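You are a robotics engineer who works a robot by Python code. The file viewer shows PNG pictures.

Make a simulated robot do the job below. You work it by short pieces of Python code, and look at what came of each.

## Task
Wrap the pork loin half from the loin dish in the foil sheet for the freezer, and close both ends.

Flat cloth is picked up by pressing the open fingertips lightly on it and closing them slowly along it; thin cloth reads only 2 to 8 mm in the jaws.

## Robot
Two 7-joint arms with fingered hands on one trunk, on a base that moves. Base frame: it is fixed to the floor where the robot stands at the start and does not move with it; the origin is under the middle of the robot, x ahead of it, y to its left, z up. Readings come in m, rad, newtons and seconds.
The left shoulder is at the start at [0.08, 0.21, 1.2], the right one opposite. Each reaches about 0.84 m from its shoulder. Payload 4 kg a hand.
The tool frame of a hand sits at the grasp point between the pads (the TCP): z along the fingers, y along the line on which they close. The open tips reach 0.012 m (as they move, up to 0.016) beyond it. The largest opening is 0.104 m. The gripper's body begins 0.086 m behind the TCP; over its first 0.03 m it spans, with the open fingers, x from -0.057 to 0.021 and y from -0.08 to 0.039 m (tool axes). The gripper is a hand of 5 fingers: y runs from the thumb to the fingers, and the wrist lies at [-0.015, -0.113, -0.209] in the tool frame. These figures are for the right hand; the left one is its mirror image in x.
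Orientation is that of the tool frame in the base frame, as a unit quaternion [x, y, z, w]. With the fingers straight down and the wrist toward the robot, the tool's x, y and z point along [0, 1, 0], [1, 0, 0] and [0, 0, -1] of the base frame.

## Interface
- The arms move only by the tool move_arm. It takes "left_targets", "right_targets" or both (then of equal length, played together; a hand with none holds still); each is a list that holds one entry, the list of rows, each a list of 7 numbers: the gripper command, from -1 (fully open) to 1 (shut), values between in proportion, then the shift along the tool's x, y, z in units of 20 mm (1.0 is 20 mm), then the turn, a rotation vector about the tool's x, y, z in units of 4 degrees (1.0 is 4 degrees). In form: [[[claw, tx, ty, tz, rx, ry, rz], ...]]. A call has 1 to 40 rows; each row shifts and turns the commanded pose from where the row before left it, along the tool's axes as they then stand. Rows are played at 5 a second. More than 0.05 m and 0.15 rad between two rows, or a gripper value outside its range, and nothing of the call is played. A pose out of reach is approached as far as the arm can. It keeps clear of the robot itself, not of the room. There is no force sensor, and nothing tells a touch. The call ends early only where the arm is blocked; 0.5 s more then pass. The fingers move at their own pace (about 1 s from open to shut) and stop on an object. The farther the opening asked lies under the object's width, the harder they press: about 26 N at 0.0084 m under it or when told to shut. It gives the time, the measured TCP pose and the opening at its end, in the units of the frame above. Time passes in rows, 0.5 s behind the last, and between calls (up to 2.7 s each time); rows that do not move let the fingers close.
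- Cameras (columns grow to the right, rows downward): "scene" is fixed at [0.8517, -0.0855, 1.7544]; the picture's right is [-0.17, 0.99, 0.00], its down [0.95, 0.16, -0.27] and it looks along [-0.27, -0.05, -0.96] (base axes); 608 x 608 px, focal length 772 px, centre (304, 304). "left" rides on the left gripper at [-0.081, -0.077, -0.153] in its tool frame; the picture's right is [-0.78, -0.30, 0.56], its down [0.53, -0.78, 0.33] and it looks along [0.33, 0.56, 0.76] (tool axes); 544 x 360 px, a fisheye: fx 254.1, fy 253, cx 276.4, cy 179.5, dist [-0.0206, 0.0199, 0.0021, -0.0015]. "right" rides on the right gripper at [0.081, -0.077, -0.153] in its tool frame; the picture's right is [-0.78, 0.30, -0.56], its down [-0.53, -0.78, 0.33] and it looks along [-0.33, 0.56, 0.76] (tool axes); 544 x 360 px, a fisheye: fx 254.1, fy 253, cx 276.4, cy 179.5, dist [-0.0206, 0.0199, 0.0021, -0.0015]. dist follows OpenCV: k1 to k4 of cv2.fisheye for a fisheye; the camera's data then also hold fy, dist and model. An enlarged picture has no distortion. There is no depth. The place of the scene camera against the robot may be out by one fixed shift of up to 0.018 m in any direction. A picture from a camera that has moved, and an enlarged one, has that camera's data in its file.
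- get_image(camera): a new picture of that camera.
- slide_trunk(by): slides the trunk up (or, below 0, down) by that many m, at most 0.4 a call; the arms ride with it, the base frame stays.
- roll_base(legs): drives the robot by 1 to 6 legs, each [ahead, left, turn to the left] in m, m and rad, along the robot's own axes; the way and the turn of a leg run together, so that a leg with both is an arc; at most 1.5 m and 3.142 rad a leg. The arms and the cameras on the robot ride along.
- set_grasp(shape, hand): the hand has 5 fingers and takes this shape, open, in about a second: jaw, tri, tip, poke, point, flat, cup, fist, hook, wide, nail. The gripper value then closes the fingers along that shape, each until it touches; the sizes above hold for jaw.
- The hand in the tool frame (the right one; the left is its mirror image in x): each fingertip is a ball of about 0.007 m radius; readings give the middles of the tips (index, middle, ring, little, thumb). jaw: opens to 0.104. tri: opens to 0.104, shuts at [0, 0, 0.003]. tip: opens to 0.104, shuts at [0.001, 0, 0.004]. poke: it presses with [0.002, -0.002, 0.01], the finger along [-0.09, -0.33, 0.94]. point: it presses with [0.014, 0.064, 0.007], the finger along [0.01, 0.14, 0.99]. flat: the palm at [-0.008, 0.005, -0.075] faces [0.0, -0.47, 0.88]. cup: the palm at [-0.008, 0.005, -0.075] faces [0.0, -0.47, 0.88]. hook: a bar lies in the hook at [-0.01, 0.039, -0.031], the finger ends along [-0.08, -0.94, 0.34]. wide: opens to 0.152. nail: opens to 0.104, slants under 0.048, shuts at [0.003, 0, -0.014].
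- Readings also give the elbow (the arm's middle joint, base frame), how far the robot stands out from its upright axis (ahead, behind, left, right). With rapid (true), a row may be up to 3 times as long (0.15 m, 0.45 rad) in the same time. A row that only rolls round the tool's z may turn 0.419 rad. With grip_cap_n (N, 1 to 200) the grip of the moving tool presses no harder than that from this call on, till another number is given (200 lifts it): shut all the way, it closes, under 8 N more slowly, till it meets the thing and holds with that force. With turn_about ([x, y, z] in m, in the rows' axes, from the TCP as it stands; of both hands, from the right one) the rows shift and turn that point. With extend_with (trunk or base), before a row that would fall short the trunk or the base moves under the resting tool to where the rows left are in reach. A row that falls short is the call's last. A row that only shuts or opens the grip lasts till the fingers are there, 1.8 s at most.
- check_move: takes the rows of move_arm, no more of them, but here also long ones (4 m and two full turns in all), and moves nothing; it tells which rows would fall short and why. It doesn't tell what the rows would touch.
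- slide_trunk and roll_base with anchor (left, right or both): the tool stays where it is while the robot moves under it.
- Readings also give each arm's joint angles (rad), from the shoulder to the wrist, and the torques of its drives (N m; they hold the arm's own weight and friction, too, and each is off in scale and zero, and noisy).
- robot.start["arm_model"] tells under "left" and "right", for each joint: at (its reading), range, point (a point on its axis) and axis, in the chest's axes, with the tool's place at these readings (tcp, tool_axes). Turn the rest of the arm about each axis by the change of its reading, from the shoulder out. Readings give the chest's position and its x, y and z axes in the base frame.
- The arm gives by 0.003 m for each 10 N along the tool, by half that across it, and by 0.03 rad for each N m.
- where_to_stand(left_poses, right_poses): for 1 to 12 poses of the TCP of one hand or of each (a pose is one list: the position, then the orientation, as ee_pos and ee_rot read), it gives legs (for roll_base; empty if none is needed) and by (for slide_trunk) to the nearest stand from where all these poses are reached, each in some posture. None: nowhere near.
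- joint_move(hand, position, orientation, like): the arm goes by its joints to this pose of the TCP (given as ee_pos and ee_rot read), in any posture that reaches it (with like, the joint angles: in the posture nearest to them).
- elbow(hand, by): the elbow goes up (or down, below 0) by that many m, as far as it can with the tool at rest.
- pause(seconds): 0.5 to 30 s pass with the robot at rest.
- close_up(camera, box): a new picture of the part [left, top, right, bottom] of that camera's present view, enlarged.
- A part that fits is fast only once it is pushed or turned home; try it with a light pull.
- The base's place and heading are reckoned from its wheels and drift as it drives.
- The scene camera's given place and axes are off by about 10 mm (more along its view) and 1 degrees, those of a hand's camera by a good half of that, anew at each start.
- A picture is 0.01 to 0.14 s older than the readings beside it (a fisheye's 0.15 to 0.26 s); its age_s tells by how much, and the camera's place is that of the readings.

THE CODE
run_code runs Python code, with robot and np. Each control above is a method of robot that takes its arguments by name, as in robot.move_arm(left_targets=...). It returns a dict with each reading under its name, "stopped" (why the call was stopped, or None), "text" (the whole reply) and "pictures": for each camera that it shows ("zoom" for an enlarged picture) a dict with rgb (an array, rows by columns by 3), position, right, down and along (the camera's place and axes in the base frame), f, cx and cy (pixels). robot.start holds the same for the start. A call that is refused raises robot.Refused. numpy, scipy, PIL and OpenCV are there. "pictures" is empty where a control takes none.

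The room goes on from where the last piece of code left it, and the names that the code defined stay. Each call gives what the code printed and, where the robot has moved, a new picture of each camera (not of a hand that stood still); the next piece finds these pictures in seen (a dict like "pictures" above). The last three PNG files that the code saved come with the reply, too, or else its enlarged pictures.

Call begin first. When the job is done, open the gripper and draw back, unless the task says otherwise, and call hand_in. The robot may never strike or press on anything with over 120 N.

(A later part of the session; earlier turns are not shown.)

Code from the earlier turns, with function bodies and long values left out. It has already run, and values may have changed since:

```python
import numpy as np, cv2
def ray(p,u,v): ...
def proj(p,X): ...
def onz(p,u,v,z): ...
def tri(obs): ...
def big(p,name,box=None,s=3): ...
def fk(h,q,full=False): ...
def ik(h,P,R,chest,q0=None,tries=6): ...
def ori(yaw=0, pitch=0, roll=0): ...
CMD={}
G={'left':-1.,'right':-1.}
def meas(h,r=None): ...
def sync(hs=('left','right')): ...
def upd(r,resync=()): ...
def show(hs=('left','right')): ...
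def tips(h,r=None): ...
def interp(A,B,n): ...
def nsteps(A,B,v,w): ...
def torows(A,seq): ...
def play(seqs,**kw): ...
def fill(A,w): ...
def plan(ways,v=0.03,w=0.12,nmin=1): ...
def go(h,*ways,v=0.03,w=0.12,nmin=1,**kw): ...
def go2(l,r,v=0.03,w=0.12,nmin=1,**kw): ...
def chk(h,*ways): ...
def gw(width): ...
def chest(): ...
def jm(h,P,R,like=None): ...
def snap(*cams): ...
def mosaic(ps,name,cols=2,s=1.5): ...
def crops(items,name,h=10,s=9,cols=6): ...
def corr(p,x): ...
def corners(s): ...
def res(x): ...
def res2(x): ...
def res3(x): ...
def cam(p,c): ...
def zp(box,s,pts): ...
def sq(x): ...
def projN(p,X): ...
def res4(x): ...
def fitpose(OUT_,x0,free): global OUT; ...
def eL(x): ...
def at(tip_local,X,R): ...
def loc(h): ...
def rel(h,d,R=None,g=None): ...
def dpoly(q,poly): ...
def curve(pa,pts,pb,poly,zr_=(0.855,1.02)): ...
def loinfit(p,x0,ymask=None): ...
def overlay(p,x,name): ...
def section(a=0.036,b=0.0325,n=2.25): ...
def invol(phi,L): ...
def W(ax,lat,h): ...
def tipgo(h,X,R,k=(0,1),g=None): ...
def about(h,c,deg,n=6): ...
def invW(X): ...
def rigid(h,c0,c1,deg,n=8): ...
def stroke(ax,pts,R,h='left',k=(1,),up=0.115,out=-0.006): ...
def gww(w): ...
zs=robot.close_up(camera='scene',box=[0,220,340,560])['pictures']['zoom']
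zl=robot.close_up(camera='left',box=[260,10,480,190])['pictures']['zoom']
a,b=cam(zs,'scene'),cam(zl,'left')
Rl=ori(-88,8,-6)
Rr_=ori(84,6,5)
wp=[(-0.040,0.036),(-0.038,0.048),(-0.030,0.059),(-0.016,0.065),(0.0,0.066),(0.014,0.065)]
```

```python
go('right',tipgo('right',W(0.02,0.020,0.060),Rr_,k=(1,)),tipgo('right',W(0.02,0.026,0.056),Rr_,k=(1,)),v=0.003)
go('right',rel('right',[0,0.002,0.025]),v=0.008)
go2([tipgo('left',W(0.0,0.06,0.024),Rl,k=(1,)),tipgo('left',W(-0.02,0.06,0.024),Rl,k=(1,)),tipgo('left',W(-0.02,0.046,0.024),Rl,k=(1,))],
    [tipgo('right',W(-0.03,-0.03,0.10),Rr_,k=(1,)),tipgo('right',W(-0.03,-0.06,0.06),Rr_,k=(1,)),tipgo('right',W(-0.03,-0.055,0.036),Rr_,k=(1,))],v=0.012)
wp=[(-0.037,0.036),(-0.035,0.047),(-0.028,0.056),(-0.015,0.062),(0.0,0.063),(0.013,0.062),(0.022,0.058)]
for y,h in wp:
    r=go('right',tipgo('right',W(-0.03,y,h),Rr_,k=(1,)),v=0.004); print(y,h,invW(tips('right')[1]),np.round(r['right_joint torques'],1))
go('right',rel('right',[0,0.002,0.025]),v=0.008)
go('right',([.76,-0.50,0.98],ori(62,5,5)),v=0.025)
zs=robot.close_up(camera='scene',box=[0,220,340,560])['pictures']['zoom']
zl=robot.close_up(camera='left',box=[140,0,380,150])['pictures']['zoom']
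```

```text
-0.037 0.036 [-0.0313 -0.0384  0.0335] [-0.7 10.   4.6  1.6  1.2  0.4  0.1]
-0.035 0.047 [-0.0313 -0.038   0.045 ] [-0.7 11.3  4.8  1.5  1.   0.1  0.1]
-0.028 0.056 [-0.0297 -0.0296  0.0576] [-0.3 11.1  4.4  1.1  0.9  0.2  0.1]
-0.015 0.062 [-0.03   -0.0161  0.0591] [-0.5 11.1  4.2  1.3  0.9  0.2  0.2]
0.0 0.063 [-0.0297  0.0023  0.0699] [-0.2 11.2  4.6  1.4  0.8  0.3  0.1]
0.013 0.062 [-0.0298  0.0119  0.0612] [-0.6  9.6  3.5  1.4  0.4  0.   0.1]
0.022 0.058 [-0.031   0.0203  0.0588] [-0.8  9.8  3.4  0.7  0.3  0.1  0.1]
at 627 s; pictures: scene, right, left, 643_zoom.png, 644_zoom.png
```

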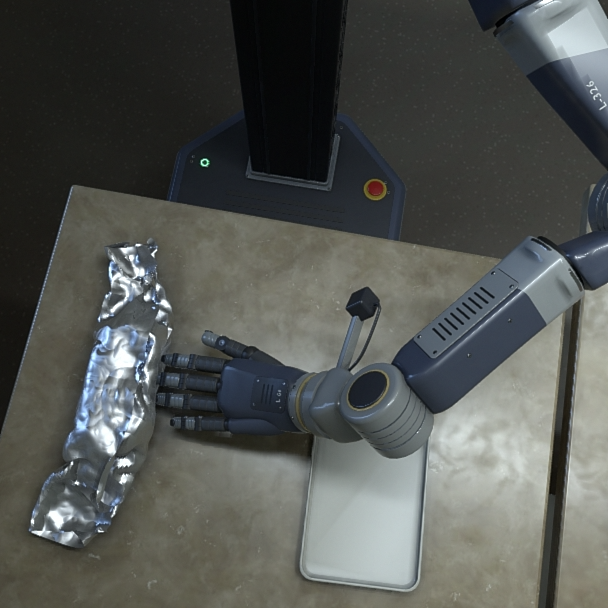

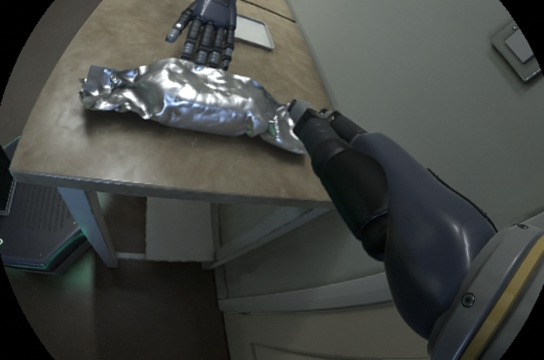

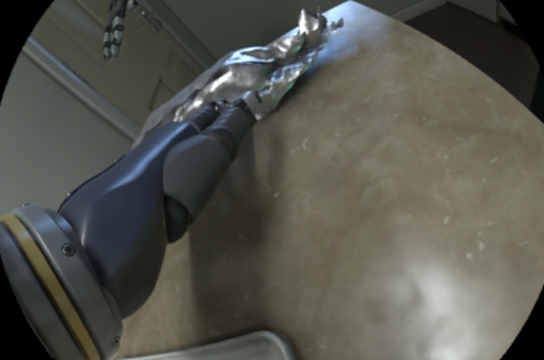

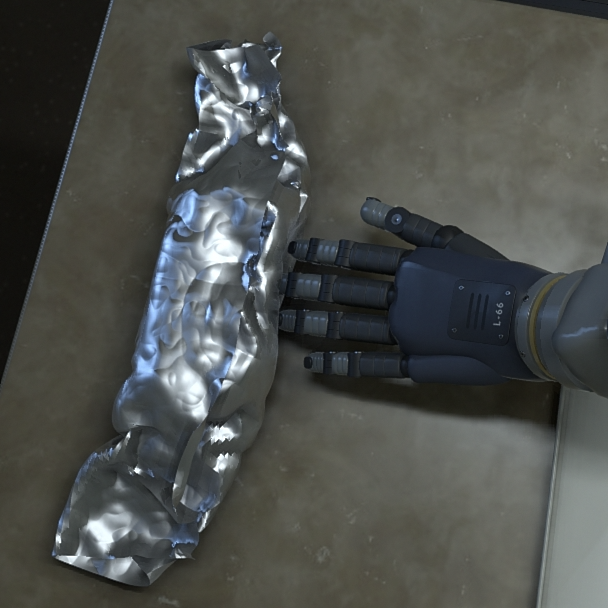

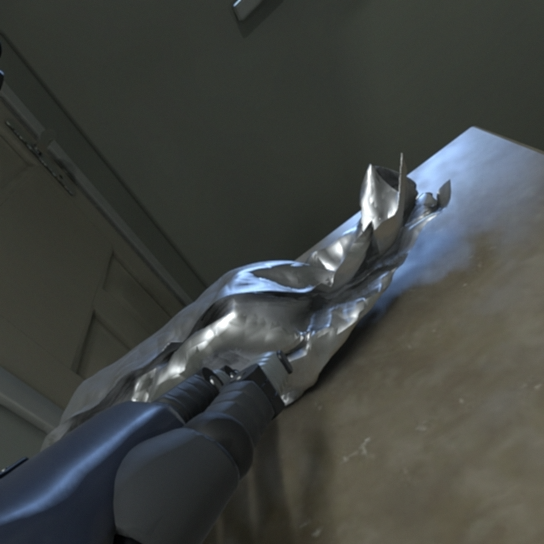

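```python
a=cam(zs,'scene')
print('right sil',[onz(a,u,v,0.89).round(3) for u,v in [(178,185),(160,245),(146,310),(133,370),(115,415)]])
go('left',rel('left',[0,0.03,0.01]),v=0.01)
go('left',([.66,0.02,0.97],ori(-80,10)),v=0.03)
r=upd(robot.set_grasp(shape='wide',hand='right')); G['right']=-1
go('right',([.725,-0.296,0.99],ori(86,0),gww(0.115)),v=0.025)
go('right',([.725,-0.296,0.93],),v=0.02); go('right',([.725,-0.296,0.893],),v=0.008); print(tips('right'))
r=go('right',([.725,-0.302,0.894],None,gww(0.060)),nmin=10,grip_cap_n=8); r=go('right',(None,),nmin=4); print(r['right_gripper_width'],tips('right'))
z=robot.close_up(camera='left',box=[200,0,420,150])
```

```text
right sil [array([ 0.664, -0.336,  0.89 ]), array([ 0.704, -0.338,  0.89 ]), array([ 0.746, -0.337,  0.89 ]), array([ 0.784, -0.337,  0.89 ]), array([ 0.812, -0.341,  0.89 ])]
[[ 0.7249 -0.2341  0.8942]
 [ 0.7421 -0.2338  0.8906]
 [ 0.7578 -0.2352  0.8948]
 [ 0.7727 -0.2425  0.9134]
 [ 0.7224 -0.3626  0.8943]]
0.0698 [[ 0.7219 -0.2607  0.888 ]
 [ 0.7381 -0.261   0.8878]
 [ 0.7553 -0.2623  0.8917]
 [ 0.77   -0.2665  0.9036]
 [ 0.72   -0.3435  0.8885]]
at 644 s; pictures: scene, right, left, 654_zoom.png
```

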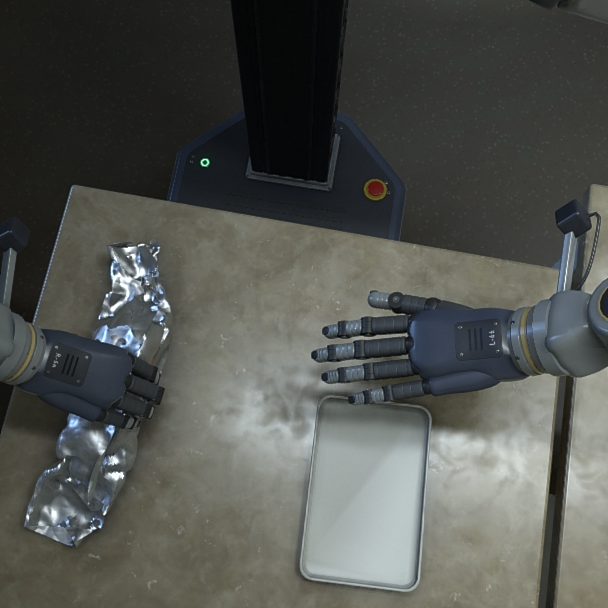

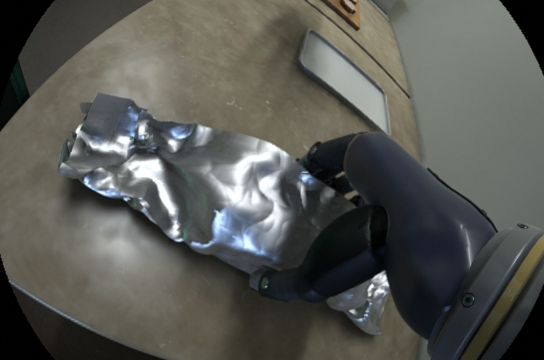

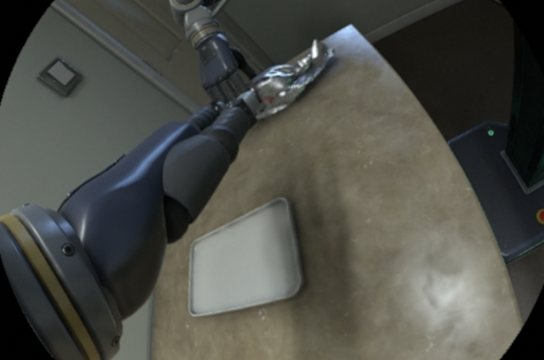

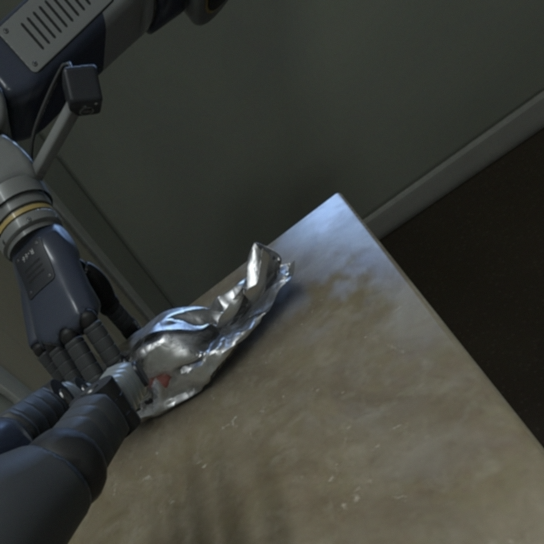

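```python
chk('right',([.70,-0.295,0.8945],ori(45)),([.645,-0.285,0.8945],ori(4)))
r=go('right',([.70,-0.295,0.8945],ori(45)),v=0.008,w=0.06); print(r['right_gripper_width'])
s1=snap('scene')['scene']
r=go('right',([.645,-0.285,0.8945],ori(4)),v=0.008,w=0.06); print(r['right_gripper_width'],tips('right')); show(['right'])
big(s1,'m.png',None,1)
```

```text
every row is in reach
right fingertips at the last pose, as now bent (base frame): [[0.685, -0.277, 0.889], [0.687, -0.294, 0.89], [0.688, -0.311, 0.894], [0.686, -0.326, 0.906], [0.603, -0.287, 0.89]]
0.0667
0.0666 [[ 0.6853 -0.2776  0.89  ]
 [ 0.6872 -0.2943  0.8892]
 [ 0.6867 -0.3112  0.8939]
 [ 0.6831 -0.3265  0.9056]
 [ 0.6047 -0.2871  0.8906]]
right P [ 0.6448 -0.2855  0.8937] err [-0.2 -0.5 -0.8] rot [-0.1 -0.1 -0.3] w 0.0666 q [ 0.74  0.76 -1.58  2.11  0.24 -1.64  1.03] elb [ 0.45 -0.57  0.98]
at 654 s; pictures: scene, right, m.png
```

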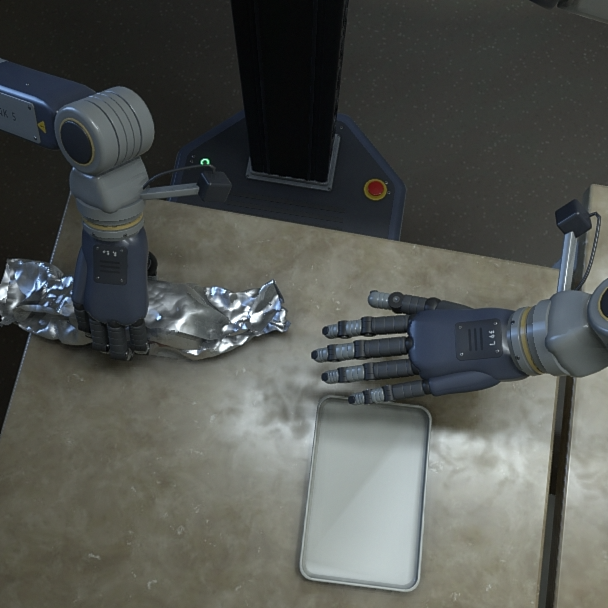

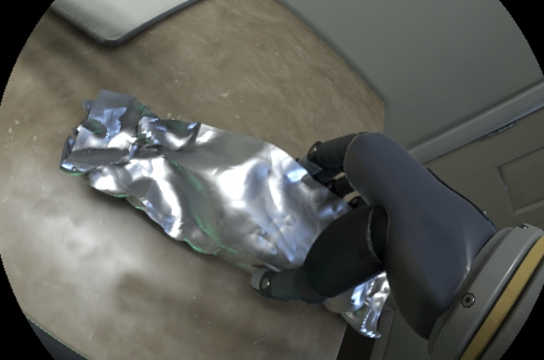

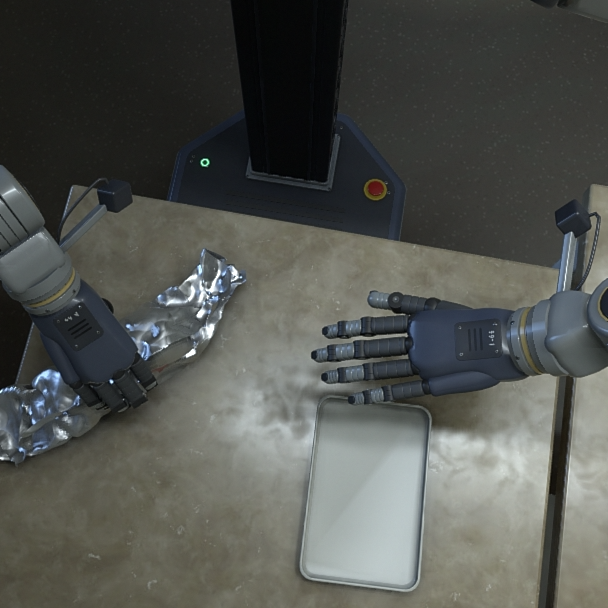

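```python
go('left',([.70,0.03,0.885],ori(-88,18)),v=0.02); show(['left']); print(tips('left'))
zs=robot.close_up(camera='scene',box=[150,240,310,400])['pictures']['zoom']
zl=robot.close_up(camera='left',box=[215,20,355,160])['pictures']['zoom']
zr=robot.close_up(camera='right',box=[40,60,240,260])['pictures']['zoom']
```

```text
left P [0.6983 0.0267 0.886 ] err [-1.7 -3.3  1. ] rot [ 0.2  0.2 -0.1] w 0.0 q [ 1.12  1.2  -1.61  1.24  2.2  -1.33 -1.59] elb [0.41 0.26 1.09]
[[ 0.6898 -0.0582  0.9393]
 [ 0.7121 -0.0677  0.9367]
 [ 0.7342 -0.0573  0.9369]
 [ 0.7552 -0.0315  0.9432]
 [ 0.66   -0.0137  0.9486]]
at 658 s; pictures: scene, left, 663_zoom.png, 664_zoom.png, 665_zoom.png
```

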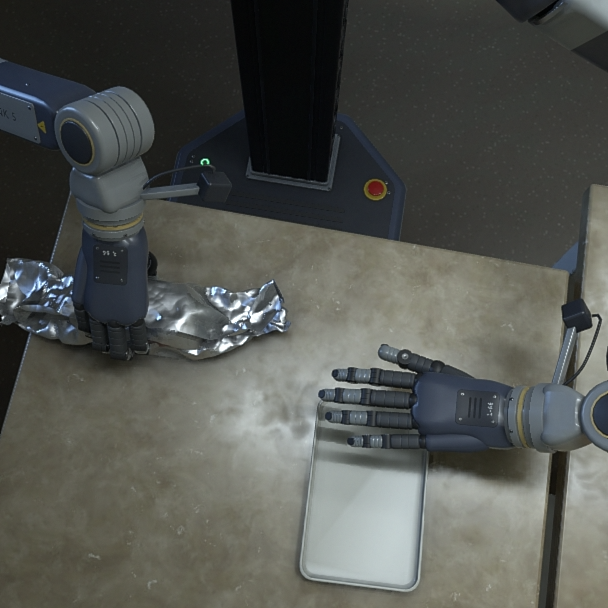

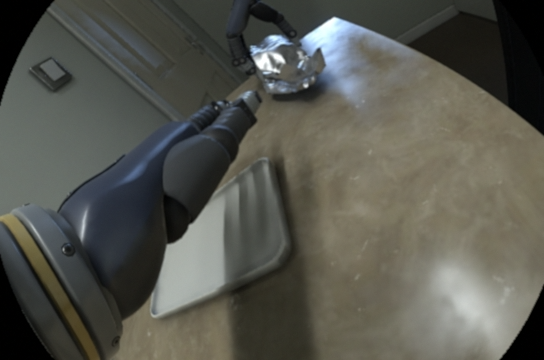

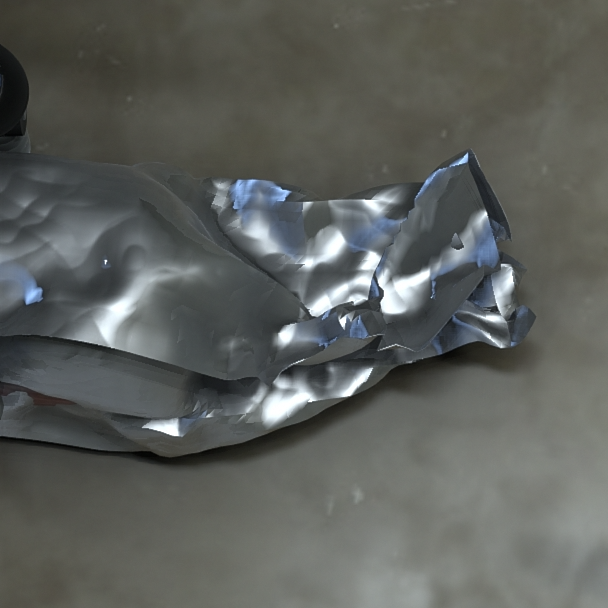

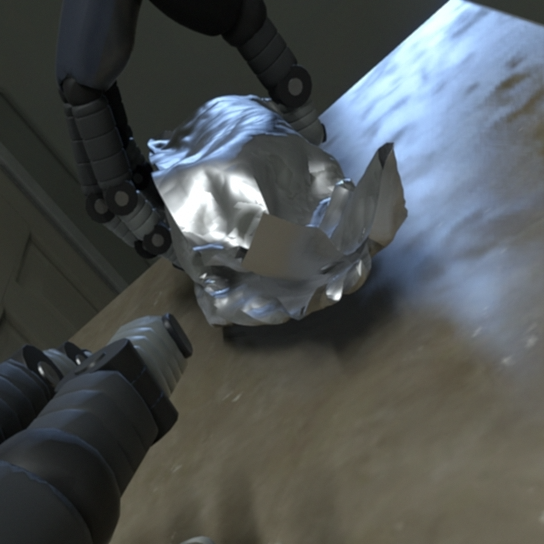

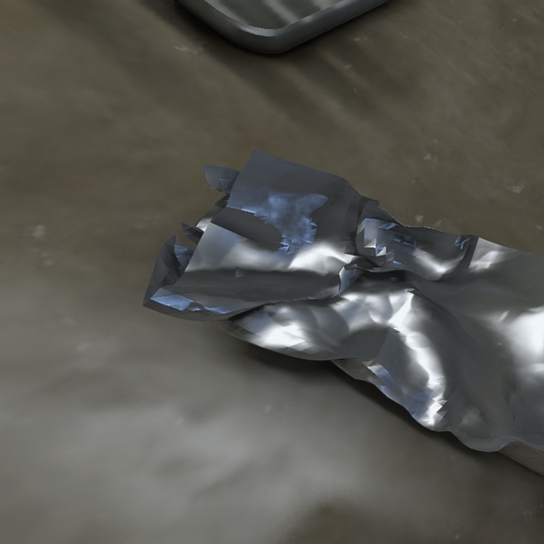

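```python
show()
print(G, CMD)
```

```text
left P [0.6983 0.0267 0.886 ] err [-1.7 -3.3  1. ] rot [ 0.2  0.2 -0.1] w 0.0 q [ 1.12  1.2  -1.61  1.24  2.2  -1.33 -1.59] elb [0.41 0.26 1.09]
right P [ 0.6446 -0.2855  0.8936] err [-0.4 -0.5 -0.9] rot [-0.1  0.1 -0.1] w 0.0666 q [ 0.74  0.76 -1.58  2.11  0.24 -1.64  1.03] elb [ 0.45 -0.57  0.98]
{'left': np.float64(-1.0), 'right': np.float64(0.21052631578947367)} {'left': (array([0.7  , 0.03 , 0.885]), array([[ 0.9994,  0.0332,  0.0108],
       [ 0.0349, -0.9505, -0.3088],
       [-0.    ,  0.309 , -0.9511]])), 'right': (array([ 0.645 , -0.285 ,  0.8945]), array([[-0.0698,  0.9976,  0.    ],
       [ 0.9976,  0.0698, -0.    ],
       [-0.    ,  0.    , -1.    ]]))}
at 658 s; pictures: none, as the robot has not moved
```

```python
S=snap('scene','left','right')
big(S['scene'],'s.png',s=2)
big(S['left'],'l.png',s=2)
big(S['right'],'r.png',s=2)
print(tips('left')); print(tips('right'))
```

```text
[[ 0.6898 -0.0582  0.9393]
 [ 0.7121 -0.0677  0.9367]
 [ 0.7342 -0.0573  0.9369]
 [ 0.7552 -0.0315  0.9432]
 [ 0.66   -0.0137  0.9486]]
[[ 0.685  -0.2774  0.8898]
 [ 0.687  -0.2942  0.889 ]
 [ 0.6865 -0.3111  0.8937]
 [ 0.6831 -0.3264  0.9054]
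 [ 0.6045 -0.2872  0.8907]]
at 659 s; pictures: scene, s.png, l.png, r.png
```

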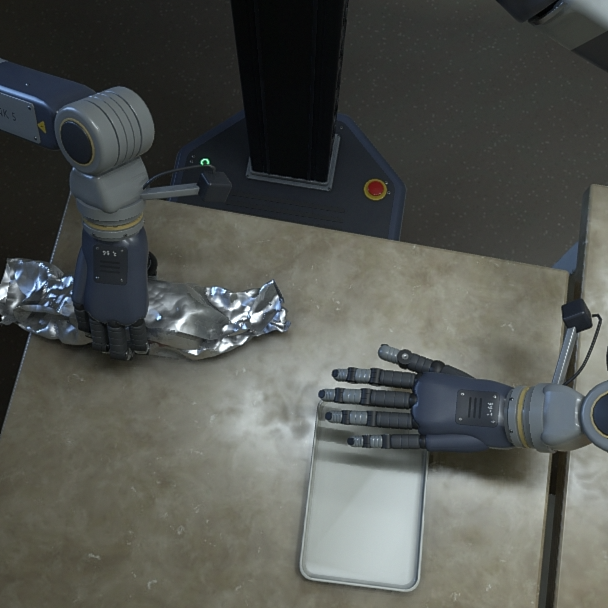

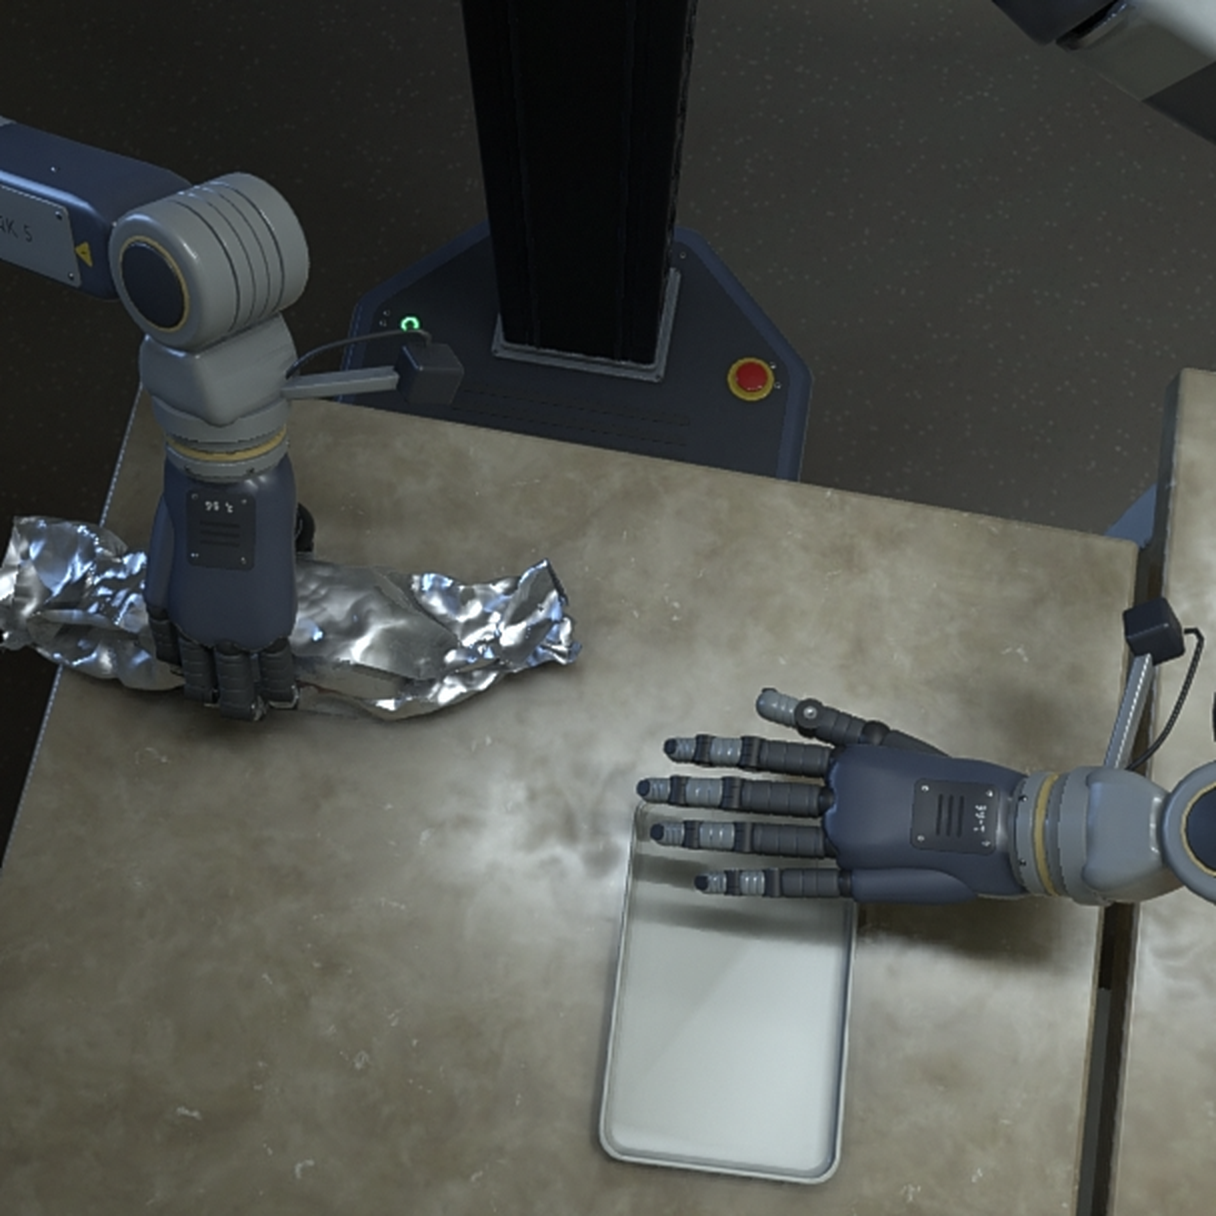

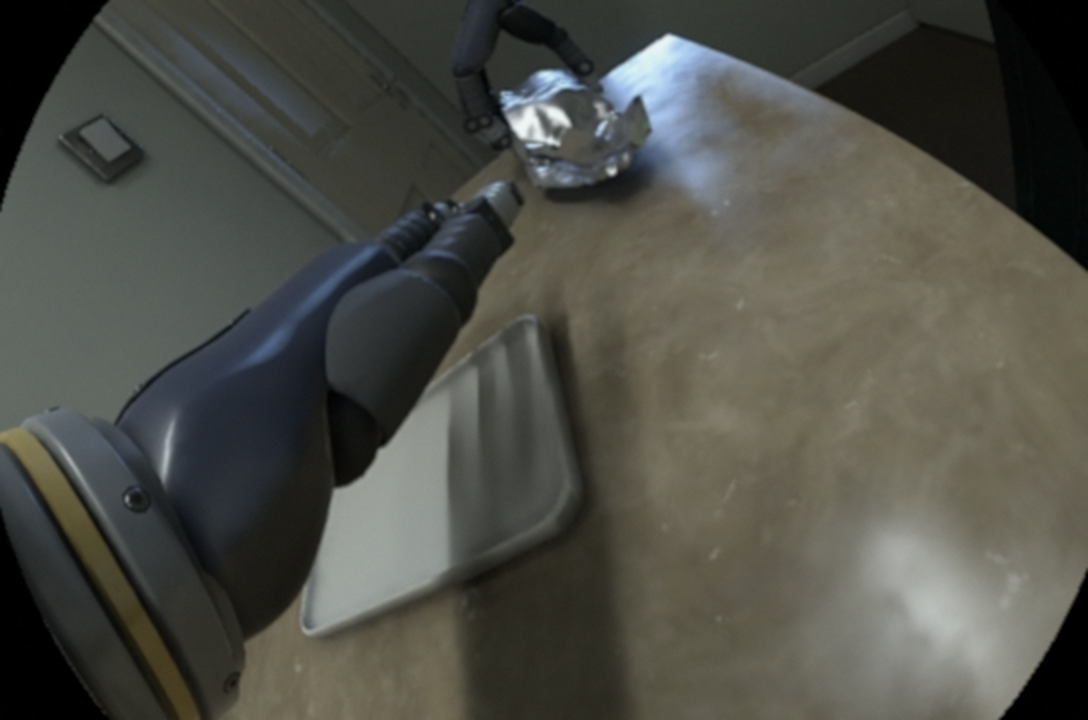

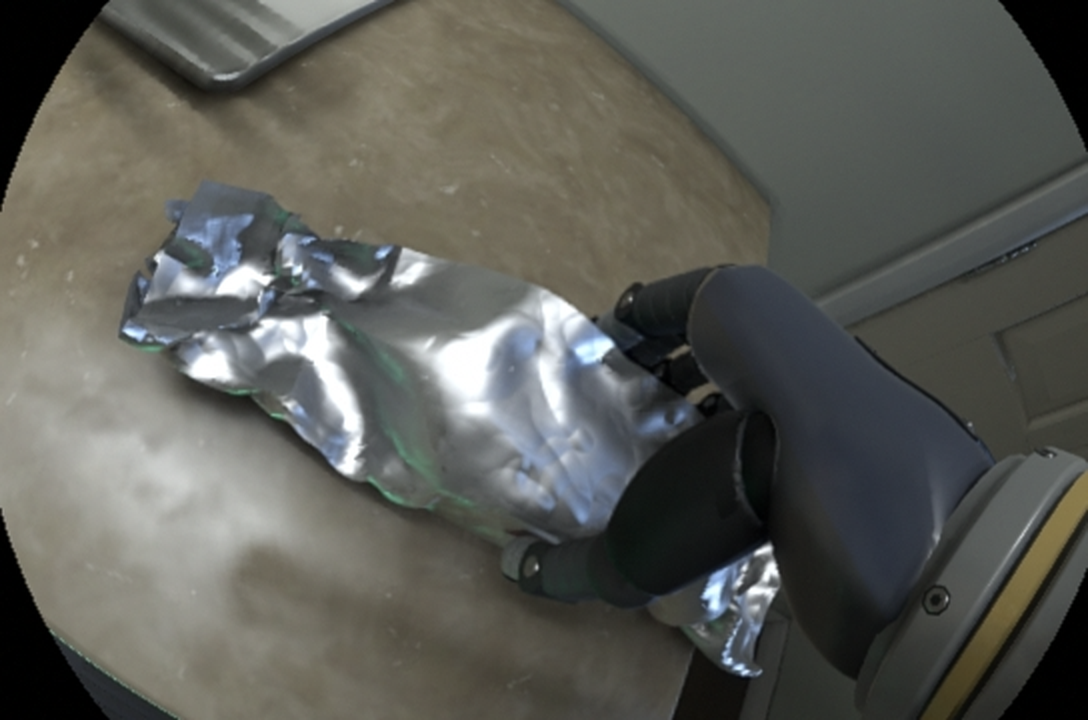

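```python
zs=robot.close_up(camera='scene',box=[130,230,320,400])['pictures']['zoom']
zl=robot.close_up(camera='left',box=[235,20,345,110])['pictures']['zoom']
zr=robot.close_up(camera='right',box=[40,70,280,280])['pictures']['zoom']
for n,z in (('zs',zs),('zl',zl),('zr',zr)):
    print(n,z['rgb'].shape); big(z,n+'.png',s=1.5)
```

```text
zs (608, 608, 3)
zl (544, 544, 3)
zr (544, 544, 3)
at 659 s; pictures: zs.png, zl.png, zr.png
```

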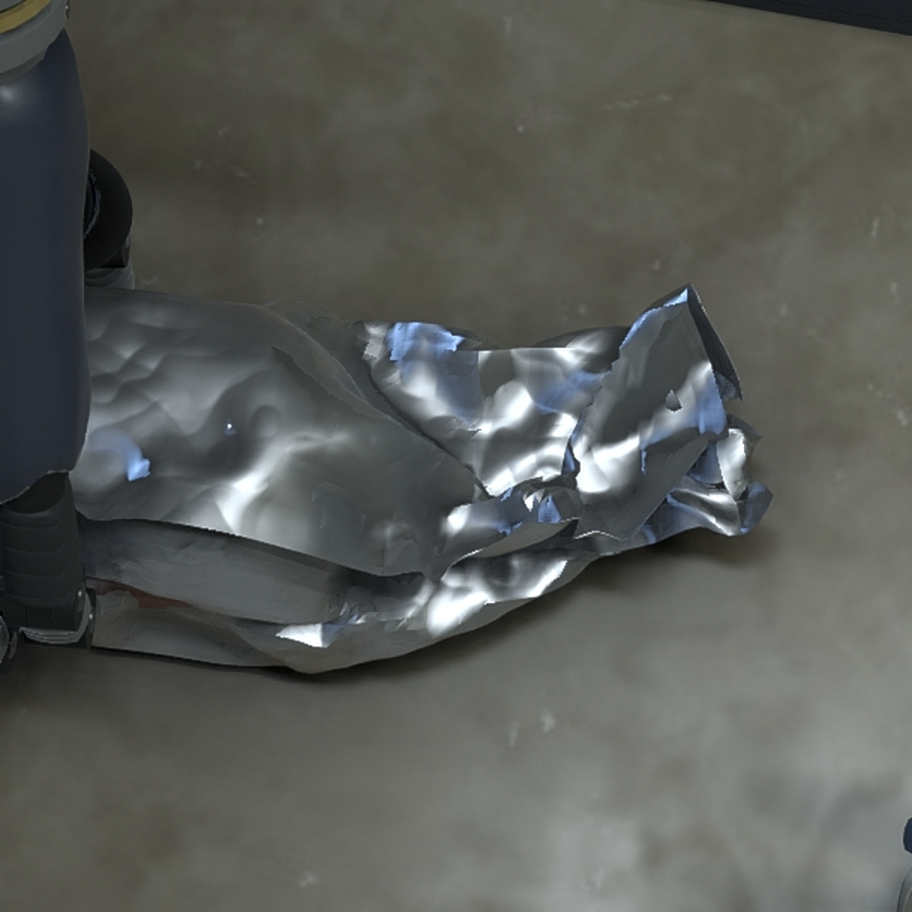

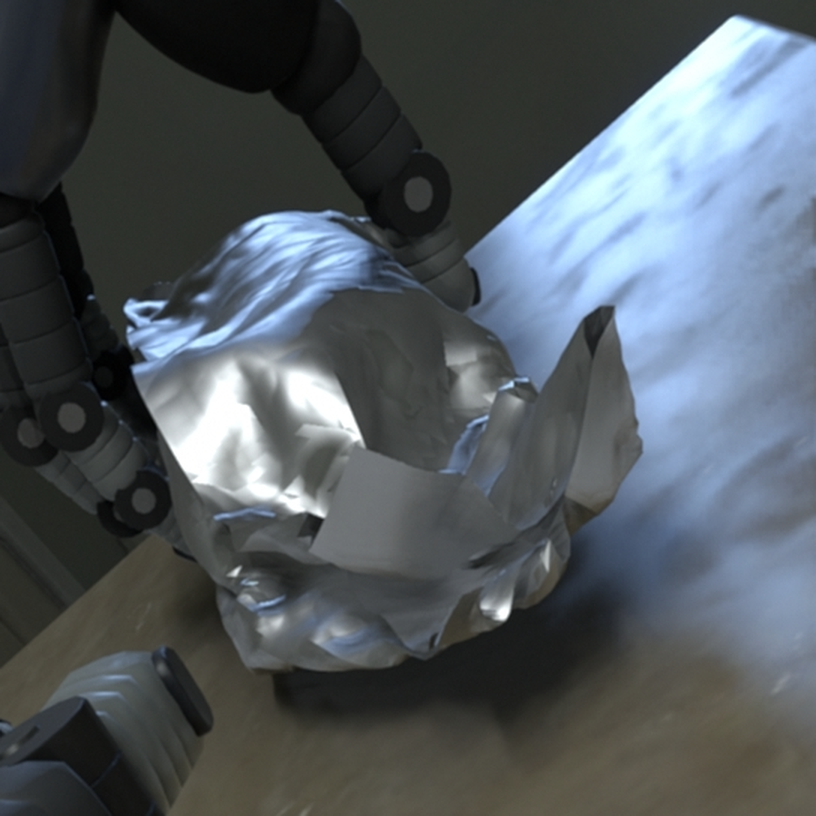

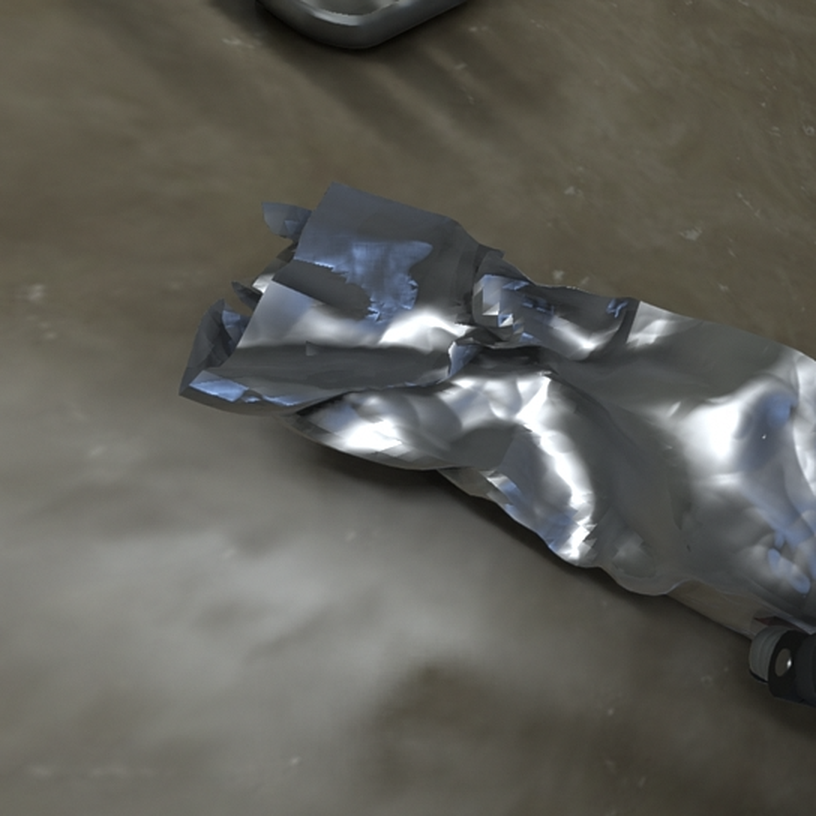

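```python
cs,cl,cr=cam(zs,'scene'),cam(zl,'left'),cam(zr,'right')
def T(s=None,l=None,r=None,k=1.5):
    o=[]
    if s: o.append((cs,s[0]/k,s[1]/k))
    if l: o.append((cl,l[0]/k,l[1]/k))
    if r: o.append((cr,r[0]/k,r[1]/k))
    return tri(o)
print('near corner',T((690,285),(610,308),(180,393)))
print('flap corner',T((627,541),(357,447),(333,182)))
print('low tip',T((770,495),(432,655),(265,205)))
print('low tip2',T((760,437),(500,615),(234,284)))
print('tip3',T((742,398),(640,448),(222,299)))
print('far bulge',T((315,672),(250,668)))
print('flap edge',T((425,573),(135,370),(638,298)))
print('near bulge',T((385,323),None,(590,560)))
print(loc('left'))
```

```text
near corner (array([ 0.5854, -0.1459,  0.9066]), [0.0001, 0.0001, 0.0001])
flap corner (array([ 0.6385, -0.1425,  0.9168]), [0.0146, 0.0072, 0.0095])
low tip (array([ 0.6339, -0.1176,  0.8915]), [0.0047, 0.006, 0.002])
low tip2 (array([ 0.6188, -0.1239,  0.8854]), [0.0045, 0.0085, 0.0043])
tip3 (array([ 0.6027, -0.1295,  0.8914]), [0.0041, 0.009, 0.0052])
far bulge (array([ 0.686 , -0.2217,  0.8721]), [0.0003, 0.0003])
flap edge (array([ 0.6604, -0.1949,  0.9328]), [0.0095, 0.0089, 0.0109])
near bulge (array([ 0.6007, -0.2234,  0.8857]), [0.0039, 0.0039])
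[[-0.0115  0.0968 -0.0248]
 [ 0.0104  0.1058 -0.0193]
 [ 0.0329  0.0967 -0.0225]
 [ 0.0547  0.0748 -0.0362]
 [-0.0399  0.0563 -0.0475]]
at 659 s; pictures: none, as the robot has not moved
```

```python
for j in robot.start['arm_model']['left'] if isinstance(robot.start['arm_model']['left'],list) else [robot.start['arm_model']['left']]:
    print(j if not isinstance(j,dict) else {k:(v if k!='joints' else [x['range'] for x in v]) for k,v in j.items()})
R=ori(-82,6,0)
ways=[tipgo('left',(0.615,-0.075,0.93),R,k=(1,)),tipgo('left',(0.612,-0.09,0.869),R,k=(1,)),tipgo('left',(0.625,-0.165,0.869),R,k=(1,)),tipgo('left',(0.635,-0.2,0.90),R,k=(1,)),tipgo('left',(0.645,-0.25,0.94),ori(-86,12,0),k=(1,))]
chk('left',*ways)
```

```text
{'at': [-0.61418, 1.21056, 0.51068, 1.71025, -0.7018, -2.01516, -0.33249], 'range': [[-1.8675, 1.8675], [-1.15192, 2.16421], [-2.56563, 2.56563], [0.03491, 2.56563], [-2.86234, 2.86234], [-2.00713, 2.00713], [-3.00197, 3.00197]], 'point': [[0.0766, 0.2116, 0.07], [0.0767, 0.2115, 0.0], [0.1457, 0.1629, -0.0314], [0.2958, 0.0451, -0.1213], [0.3194, 0.0836, -0.0342], [0.4049, 0.144, 0.1409], [0.4473, 0.1439, 0.0852]], 'axis': [[-0.0027, 0.0012, 1.0], [-0.5764, -0.8172, -0.0006], [-0.7657, 0.5398, 0.3498], [-0.3633, -0.8117, 0.4574], [-0.4192, -0.296, -0.8583], [0.2598, -0.9449, 0.199], [-0.6053, 0.0013, 0.796]], 'slides': [False, False, False, False, False, False, False], 'tcp': [0.5193, 0.1286, -0.0678], 'tool_axes': [[0.0001, 1.0, -0.0015], [1.0, -0.0001, 0.0043], [0.0043, -0.0015, -1.0]]}
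every row is in reach
left fingertips at the last pose, as now bent (base frame): [[0.621, -0.242, 0.945], [0.645, -0.252, 0.941], [0.665, -0.241, 0.943], [0.687, -0.215, 0.951], [0.59, -0.202, 0.958]]
at 659 s; pictures: scene
```

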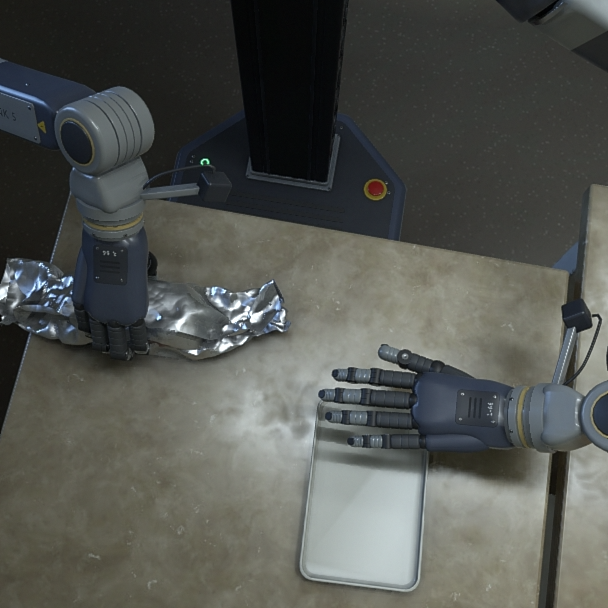

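```python
R=ori(-82,8,0)
go('left',tipgo('left',(0.615,-0.075,0.935),R,k=(1,)),v=0.02)
go('left',tipgo('left',(0.612,-0.095,0.8695),R,k=(1,)),v=0.012)
show(('left',)); print(tips('left'))
S=snap('scene','left','right')
zl=robot.close_up(camera='left',box=[220,30,380,170])['pictures']['zoom']
zr=robot.close_up(camera='right',box=[0,40,280,300])['pictures']['zoom']
big(zl,'zl.png',s=1.5); big(zr,'zr.png',s=1.5)
```

```text
left P [0.5862 0.0019 0.8357] err [-1.2938 -2.7434  0.0367] rot [-0.1  0.1 -0.2] w 0.0 q [ 1.47  1.17 -1.92  1.77  1.88 -1.01 -1.33] elb [0.32 0.28 1.09]
[[ 0.5874 -0.0912  0.8738]
 [ 0.6104 -0.0978  0.8696]
 [ 0.6314 -0.0854  0.8715]
 [ 0.6498 -0.059   0.8819]
 [ 0.5534 -0.0522  0.8907]]
at 663 s; pictures: scene, left, zl.png, zr.png
```

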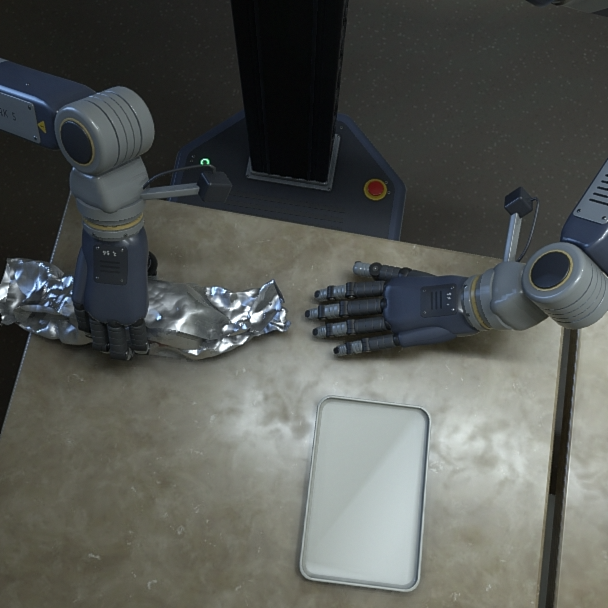

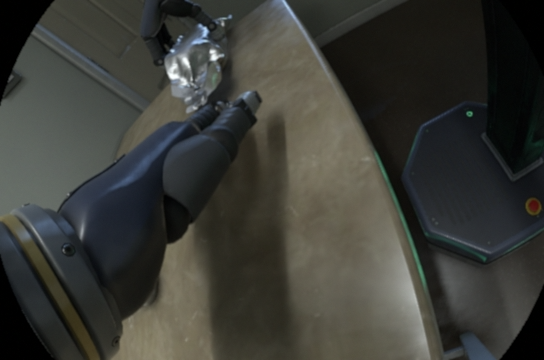

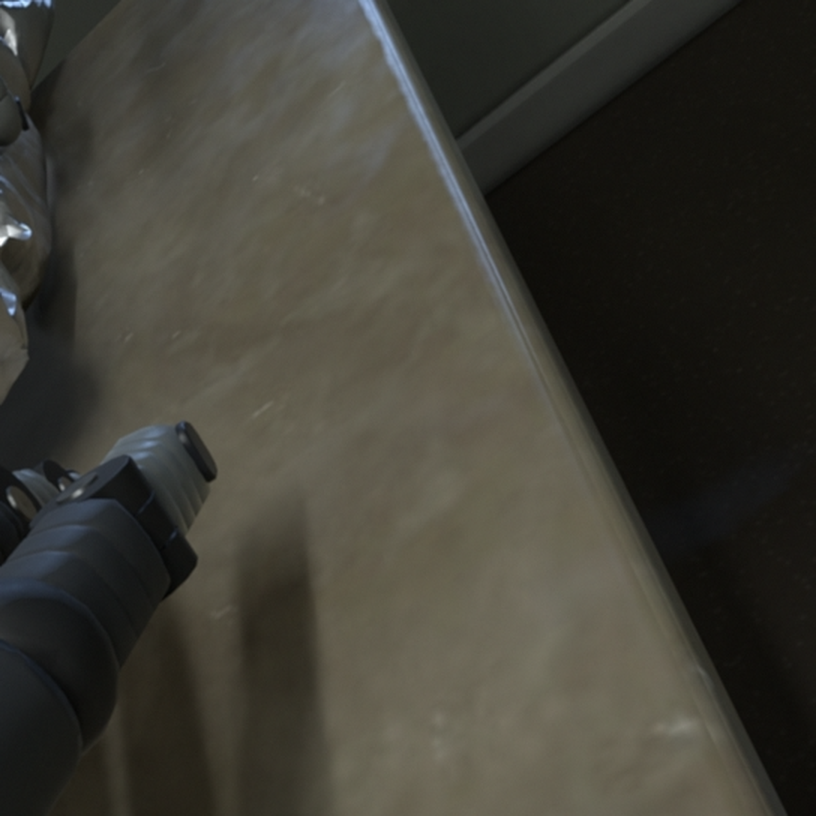

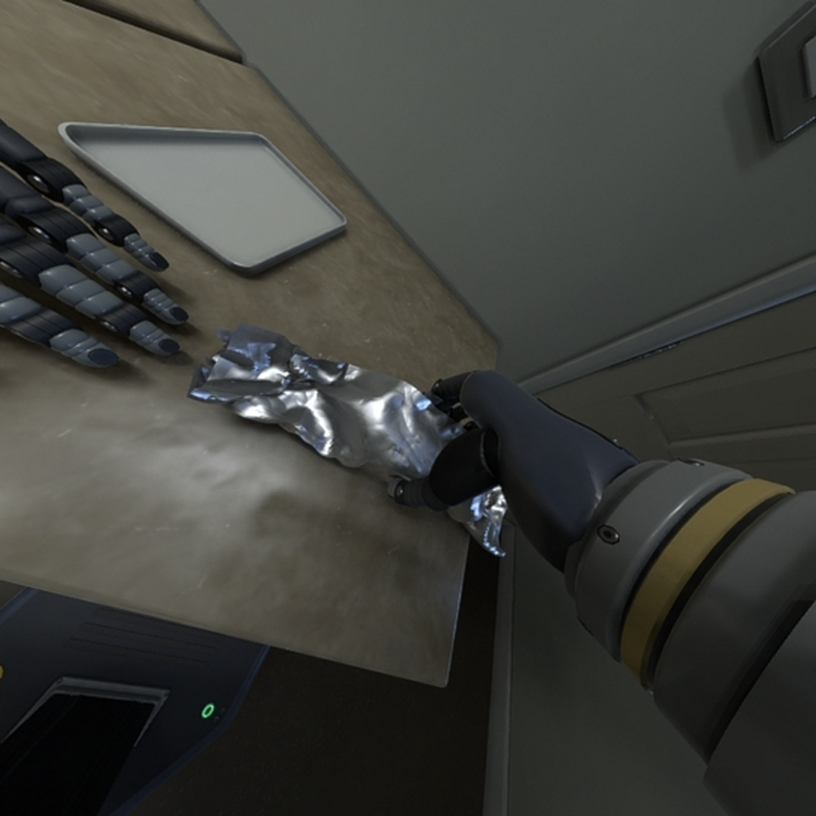

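```python
def look(lb=(130,0,290,140),rb=(60,60,260,260),sb=(130,230,330,400)):
    global zs,zl,zr,cs,cl,cr
    robot.pause(seconds=0.5)
    zs=robot.close_up(camera='scene',box=list(sb))['pictures']['zoom']
    zl=robot.close_up(camera='left',box=list(lb))['pictures']['zoom']
    zr=robot.close_up(camera='right',box=list(rb))['pictures']['zoom']
    cs,cl,cr=cam(zs,'scene'),cam(zl,'left'),cam(zr,'right')
    for n,z in (('zs',zs),('zl',zl),('zr',zr)): big(z,n+'.png',s=1.5)
R=ori(-82,10,0)
go('left',tipgo('left',(0.621,-0.105,0.8685),R,k=(1,)),tipgo('left',(0.626,-0.148,0.8685),R,k=(1,)),v=0.007)
show(); print(tips('left'))
look()
```

```text
left P [ 0.602  -0.0502  0.8328] err [ 0.3332 -0.6125  1.6788] rot [ 0.3  0.3 -0.1] w 0.0 q [ 1.33  1.13 -1.93  1.77  1.82 -0.9  -1.21] elb [0.36 0.27 1.08]
right P [ 0.6445 -0.2855  0.8936] err [-0.5 -0.5 -0.9] rot [-0.1  0.1 -0.1] w 0.0665 q [ 0.74  0.76 -1.58  2.11  0.24 -1.64  1.03] elb [ 0.46 -0.57  0.98]
[[ 0.6033 -0.1422  0.8735]
 [ 0.6264 -0.1489  0.8695]
 [ 0.6473 -0.1363  0.8711]
 [ 0.6657 -0.1097  0.8808]
 [ 0.5692 -0.1028  0.8892]]
at 667 s; pictures: scene, left, zs.png, zl.png, zr.png
```

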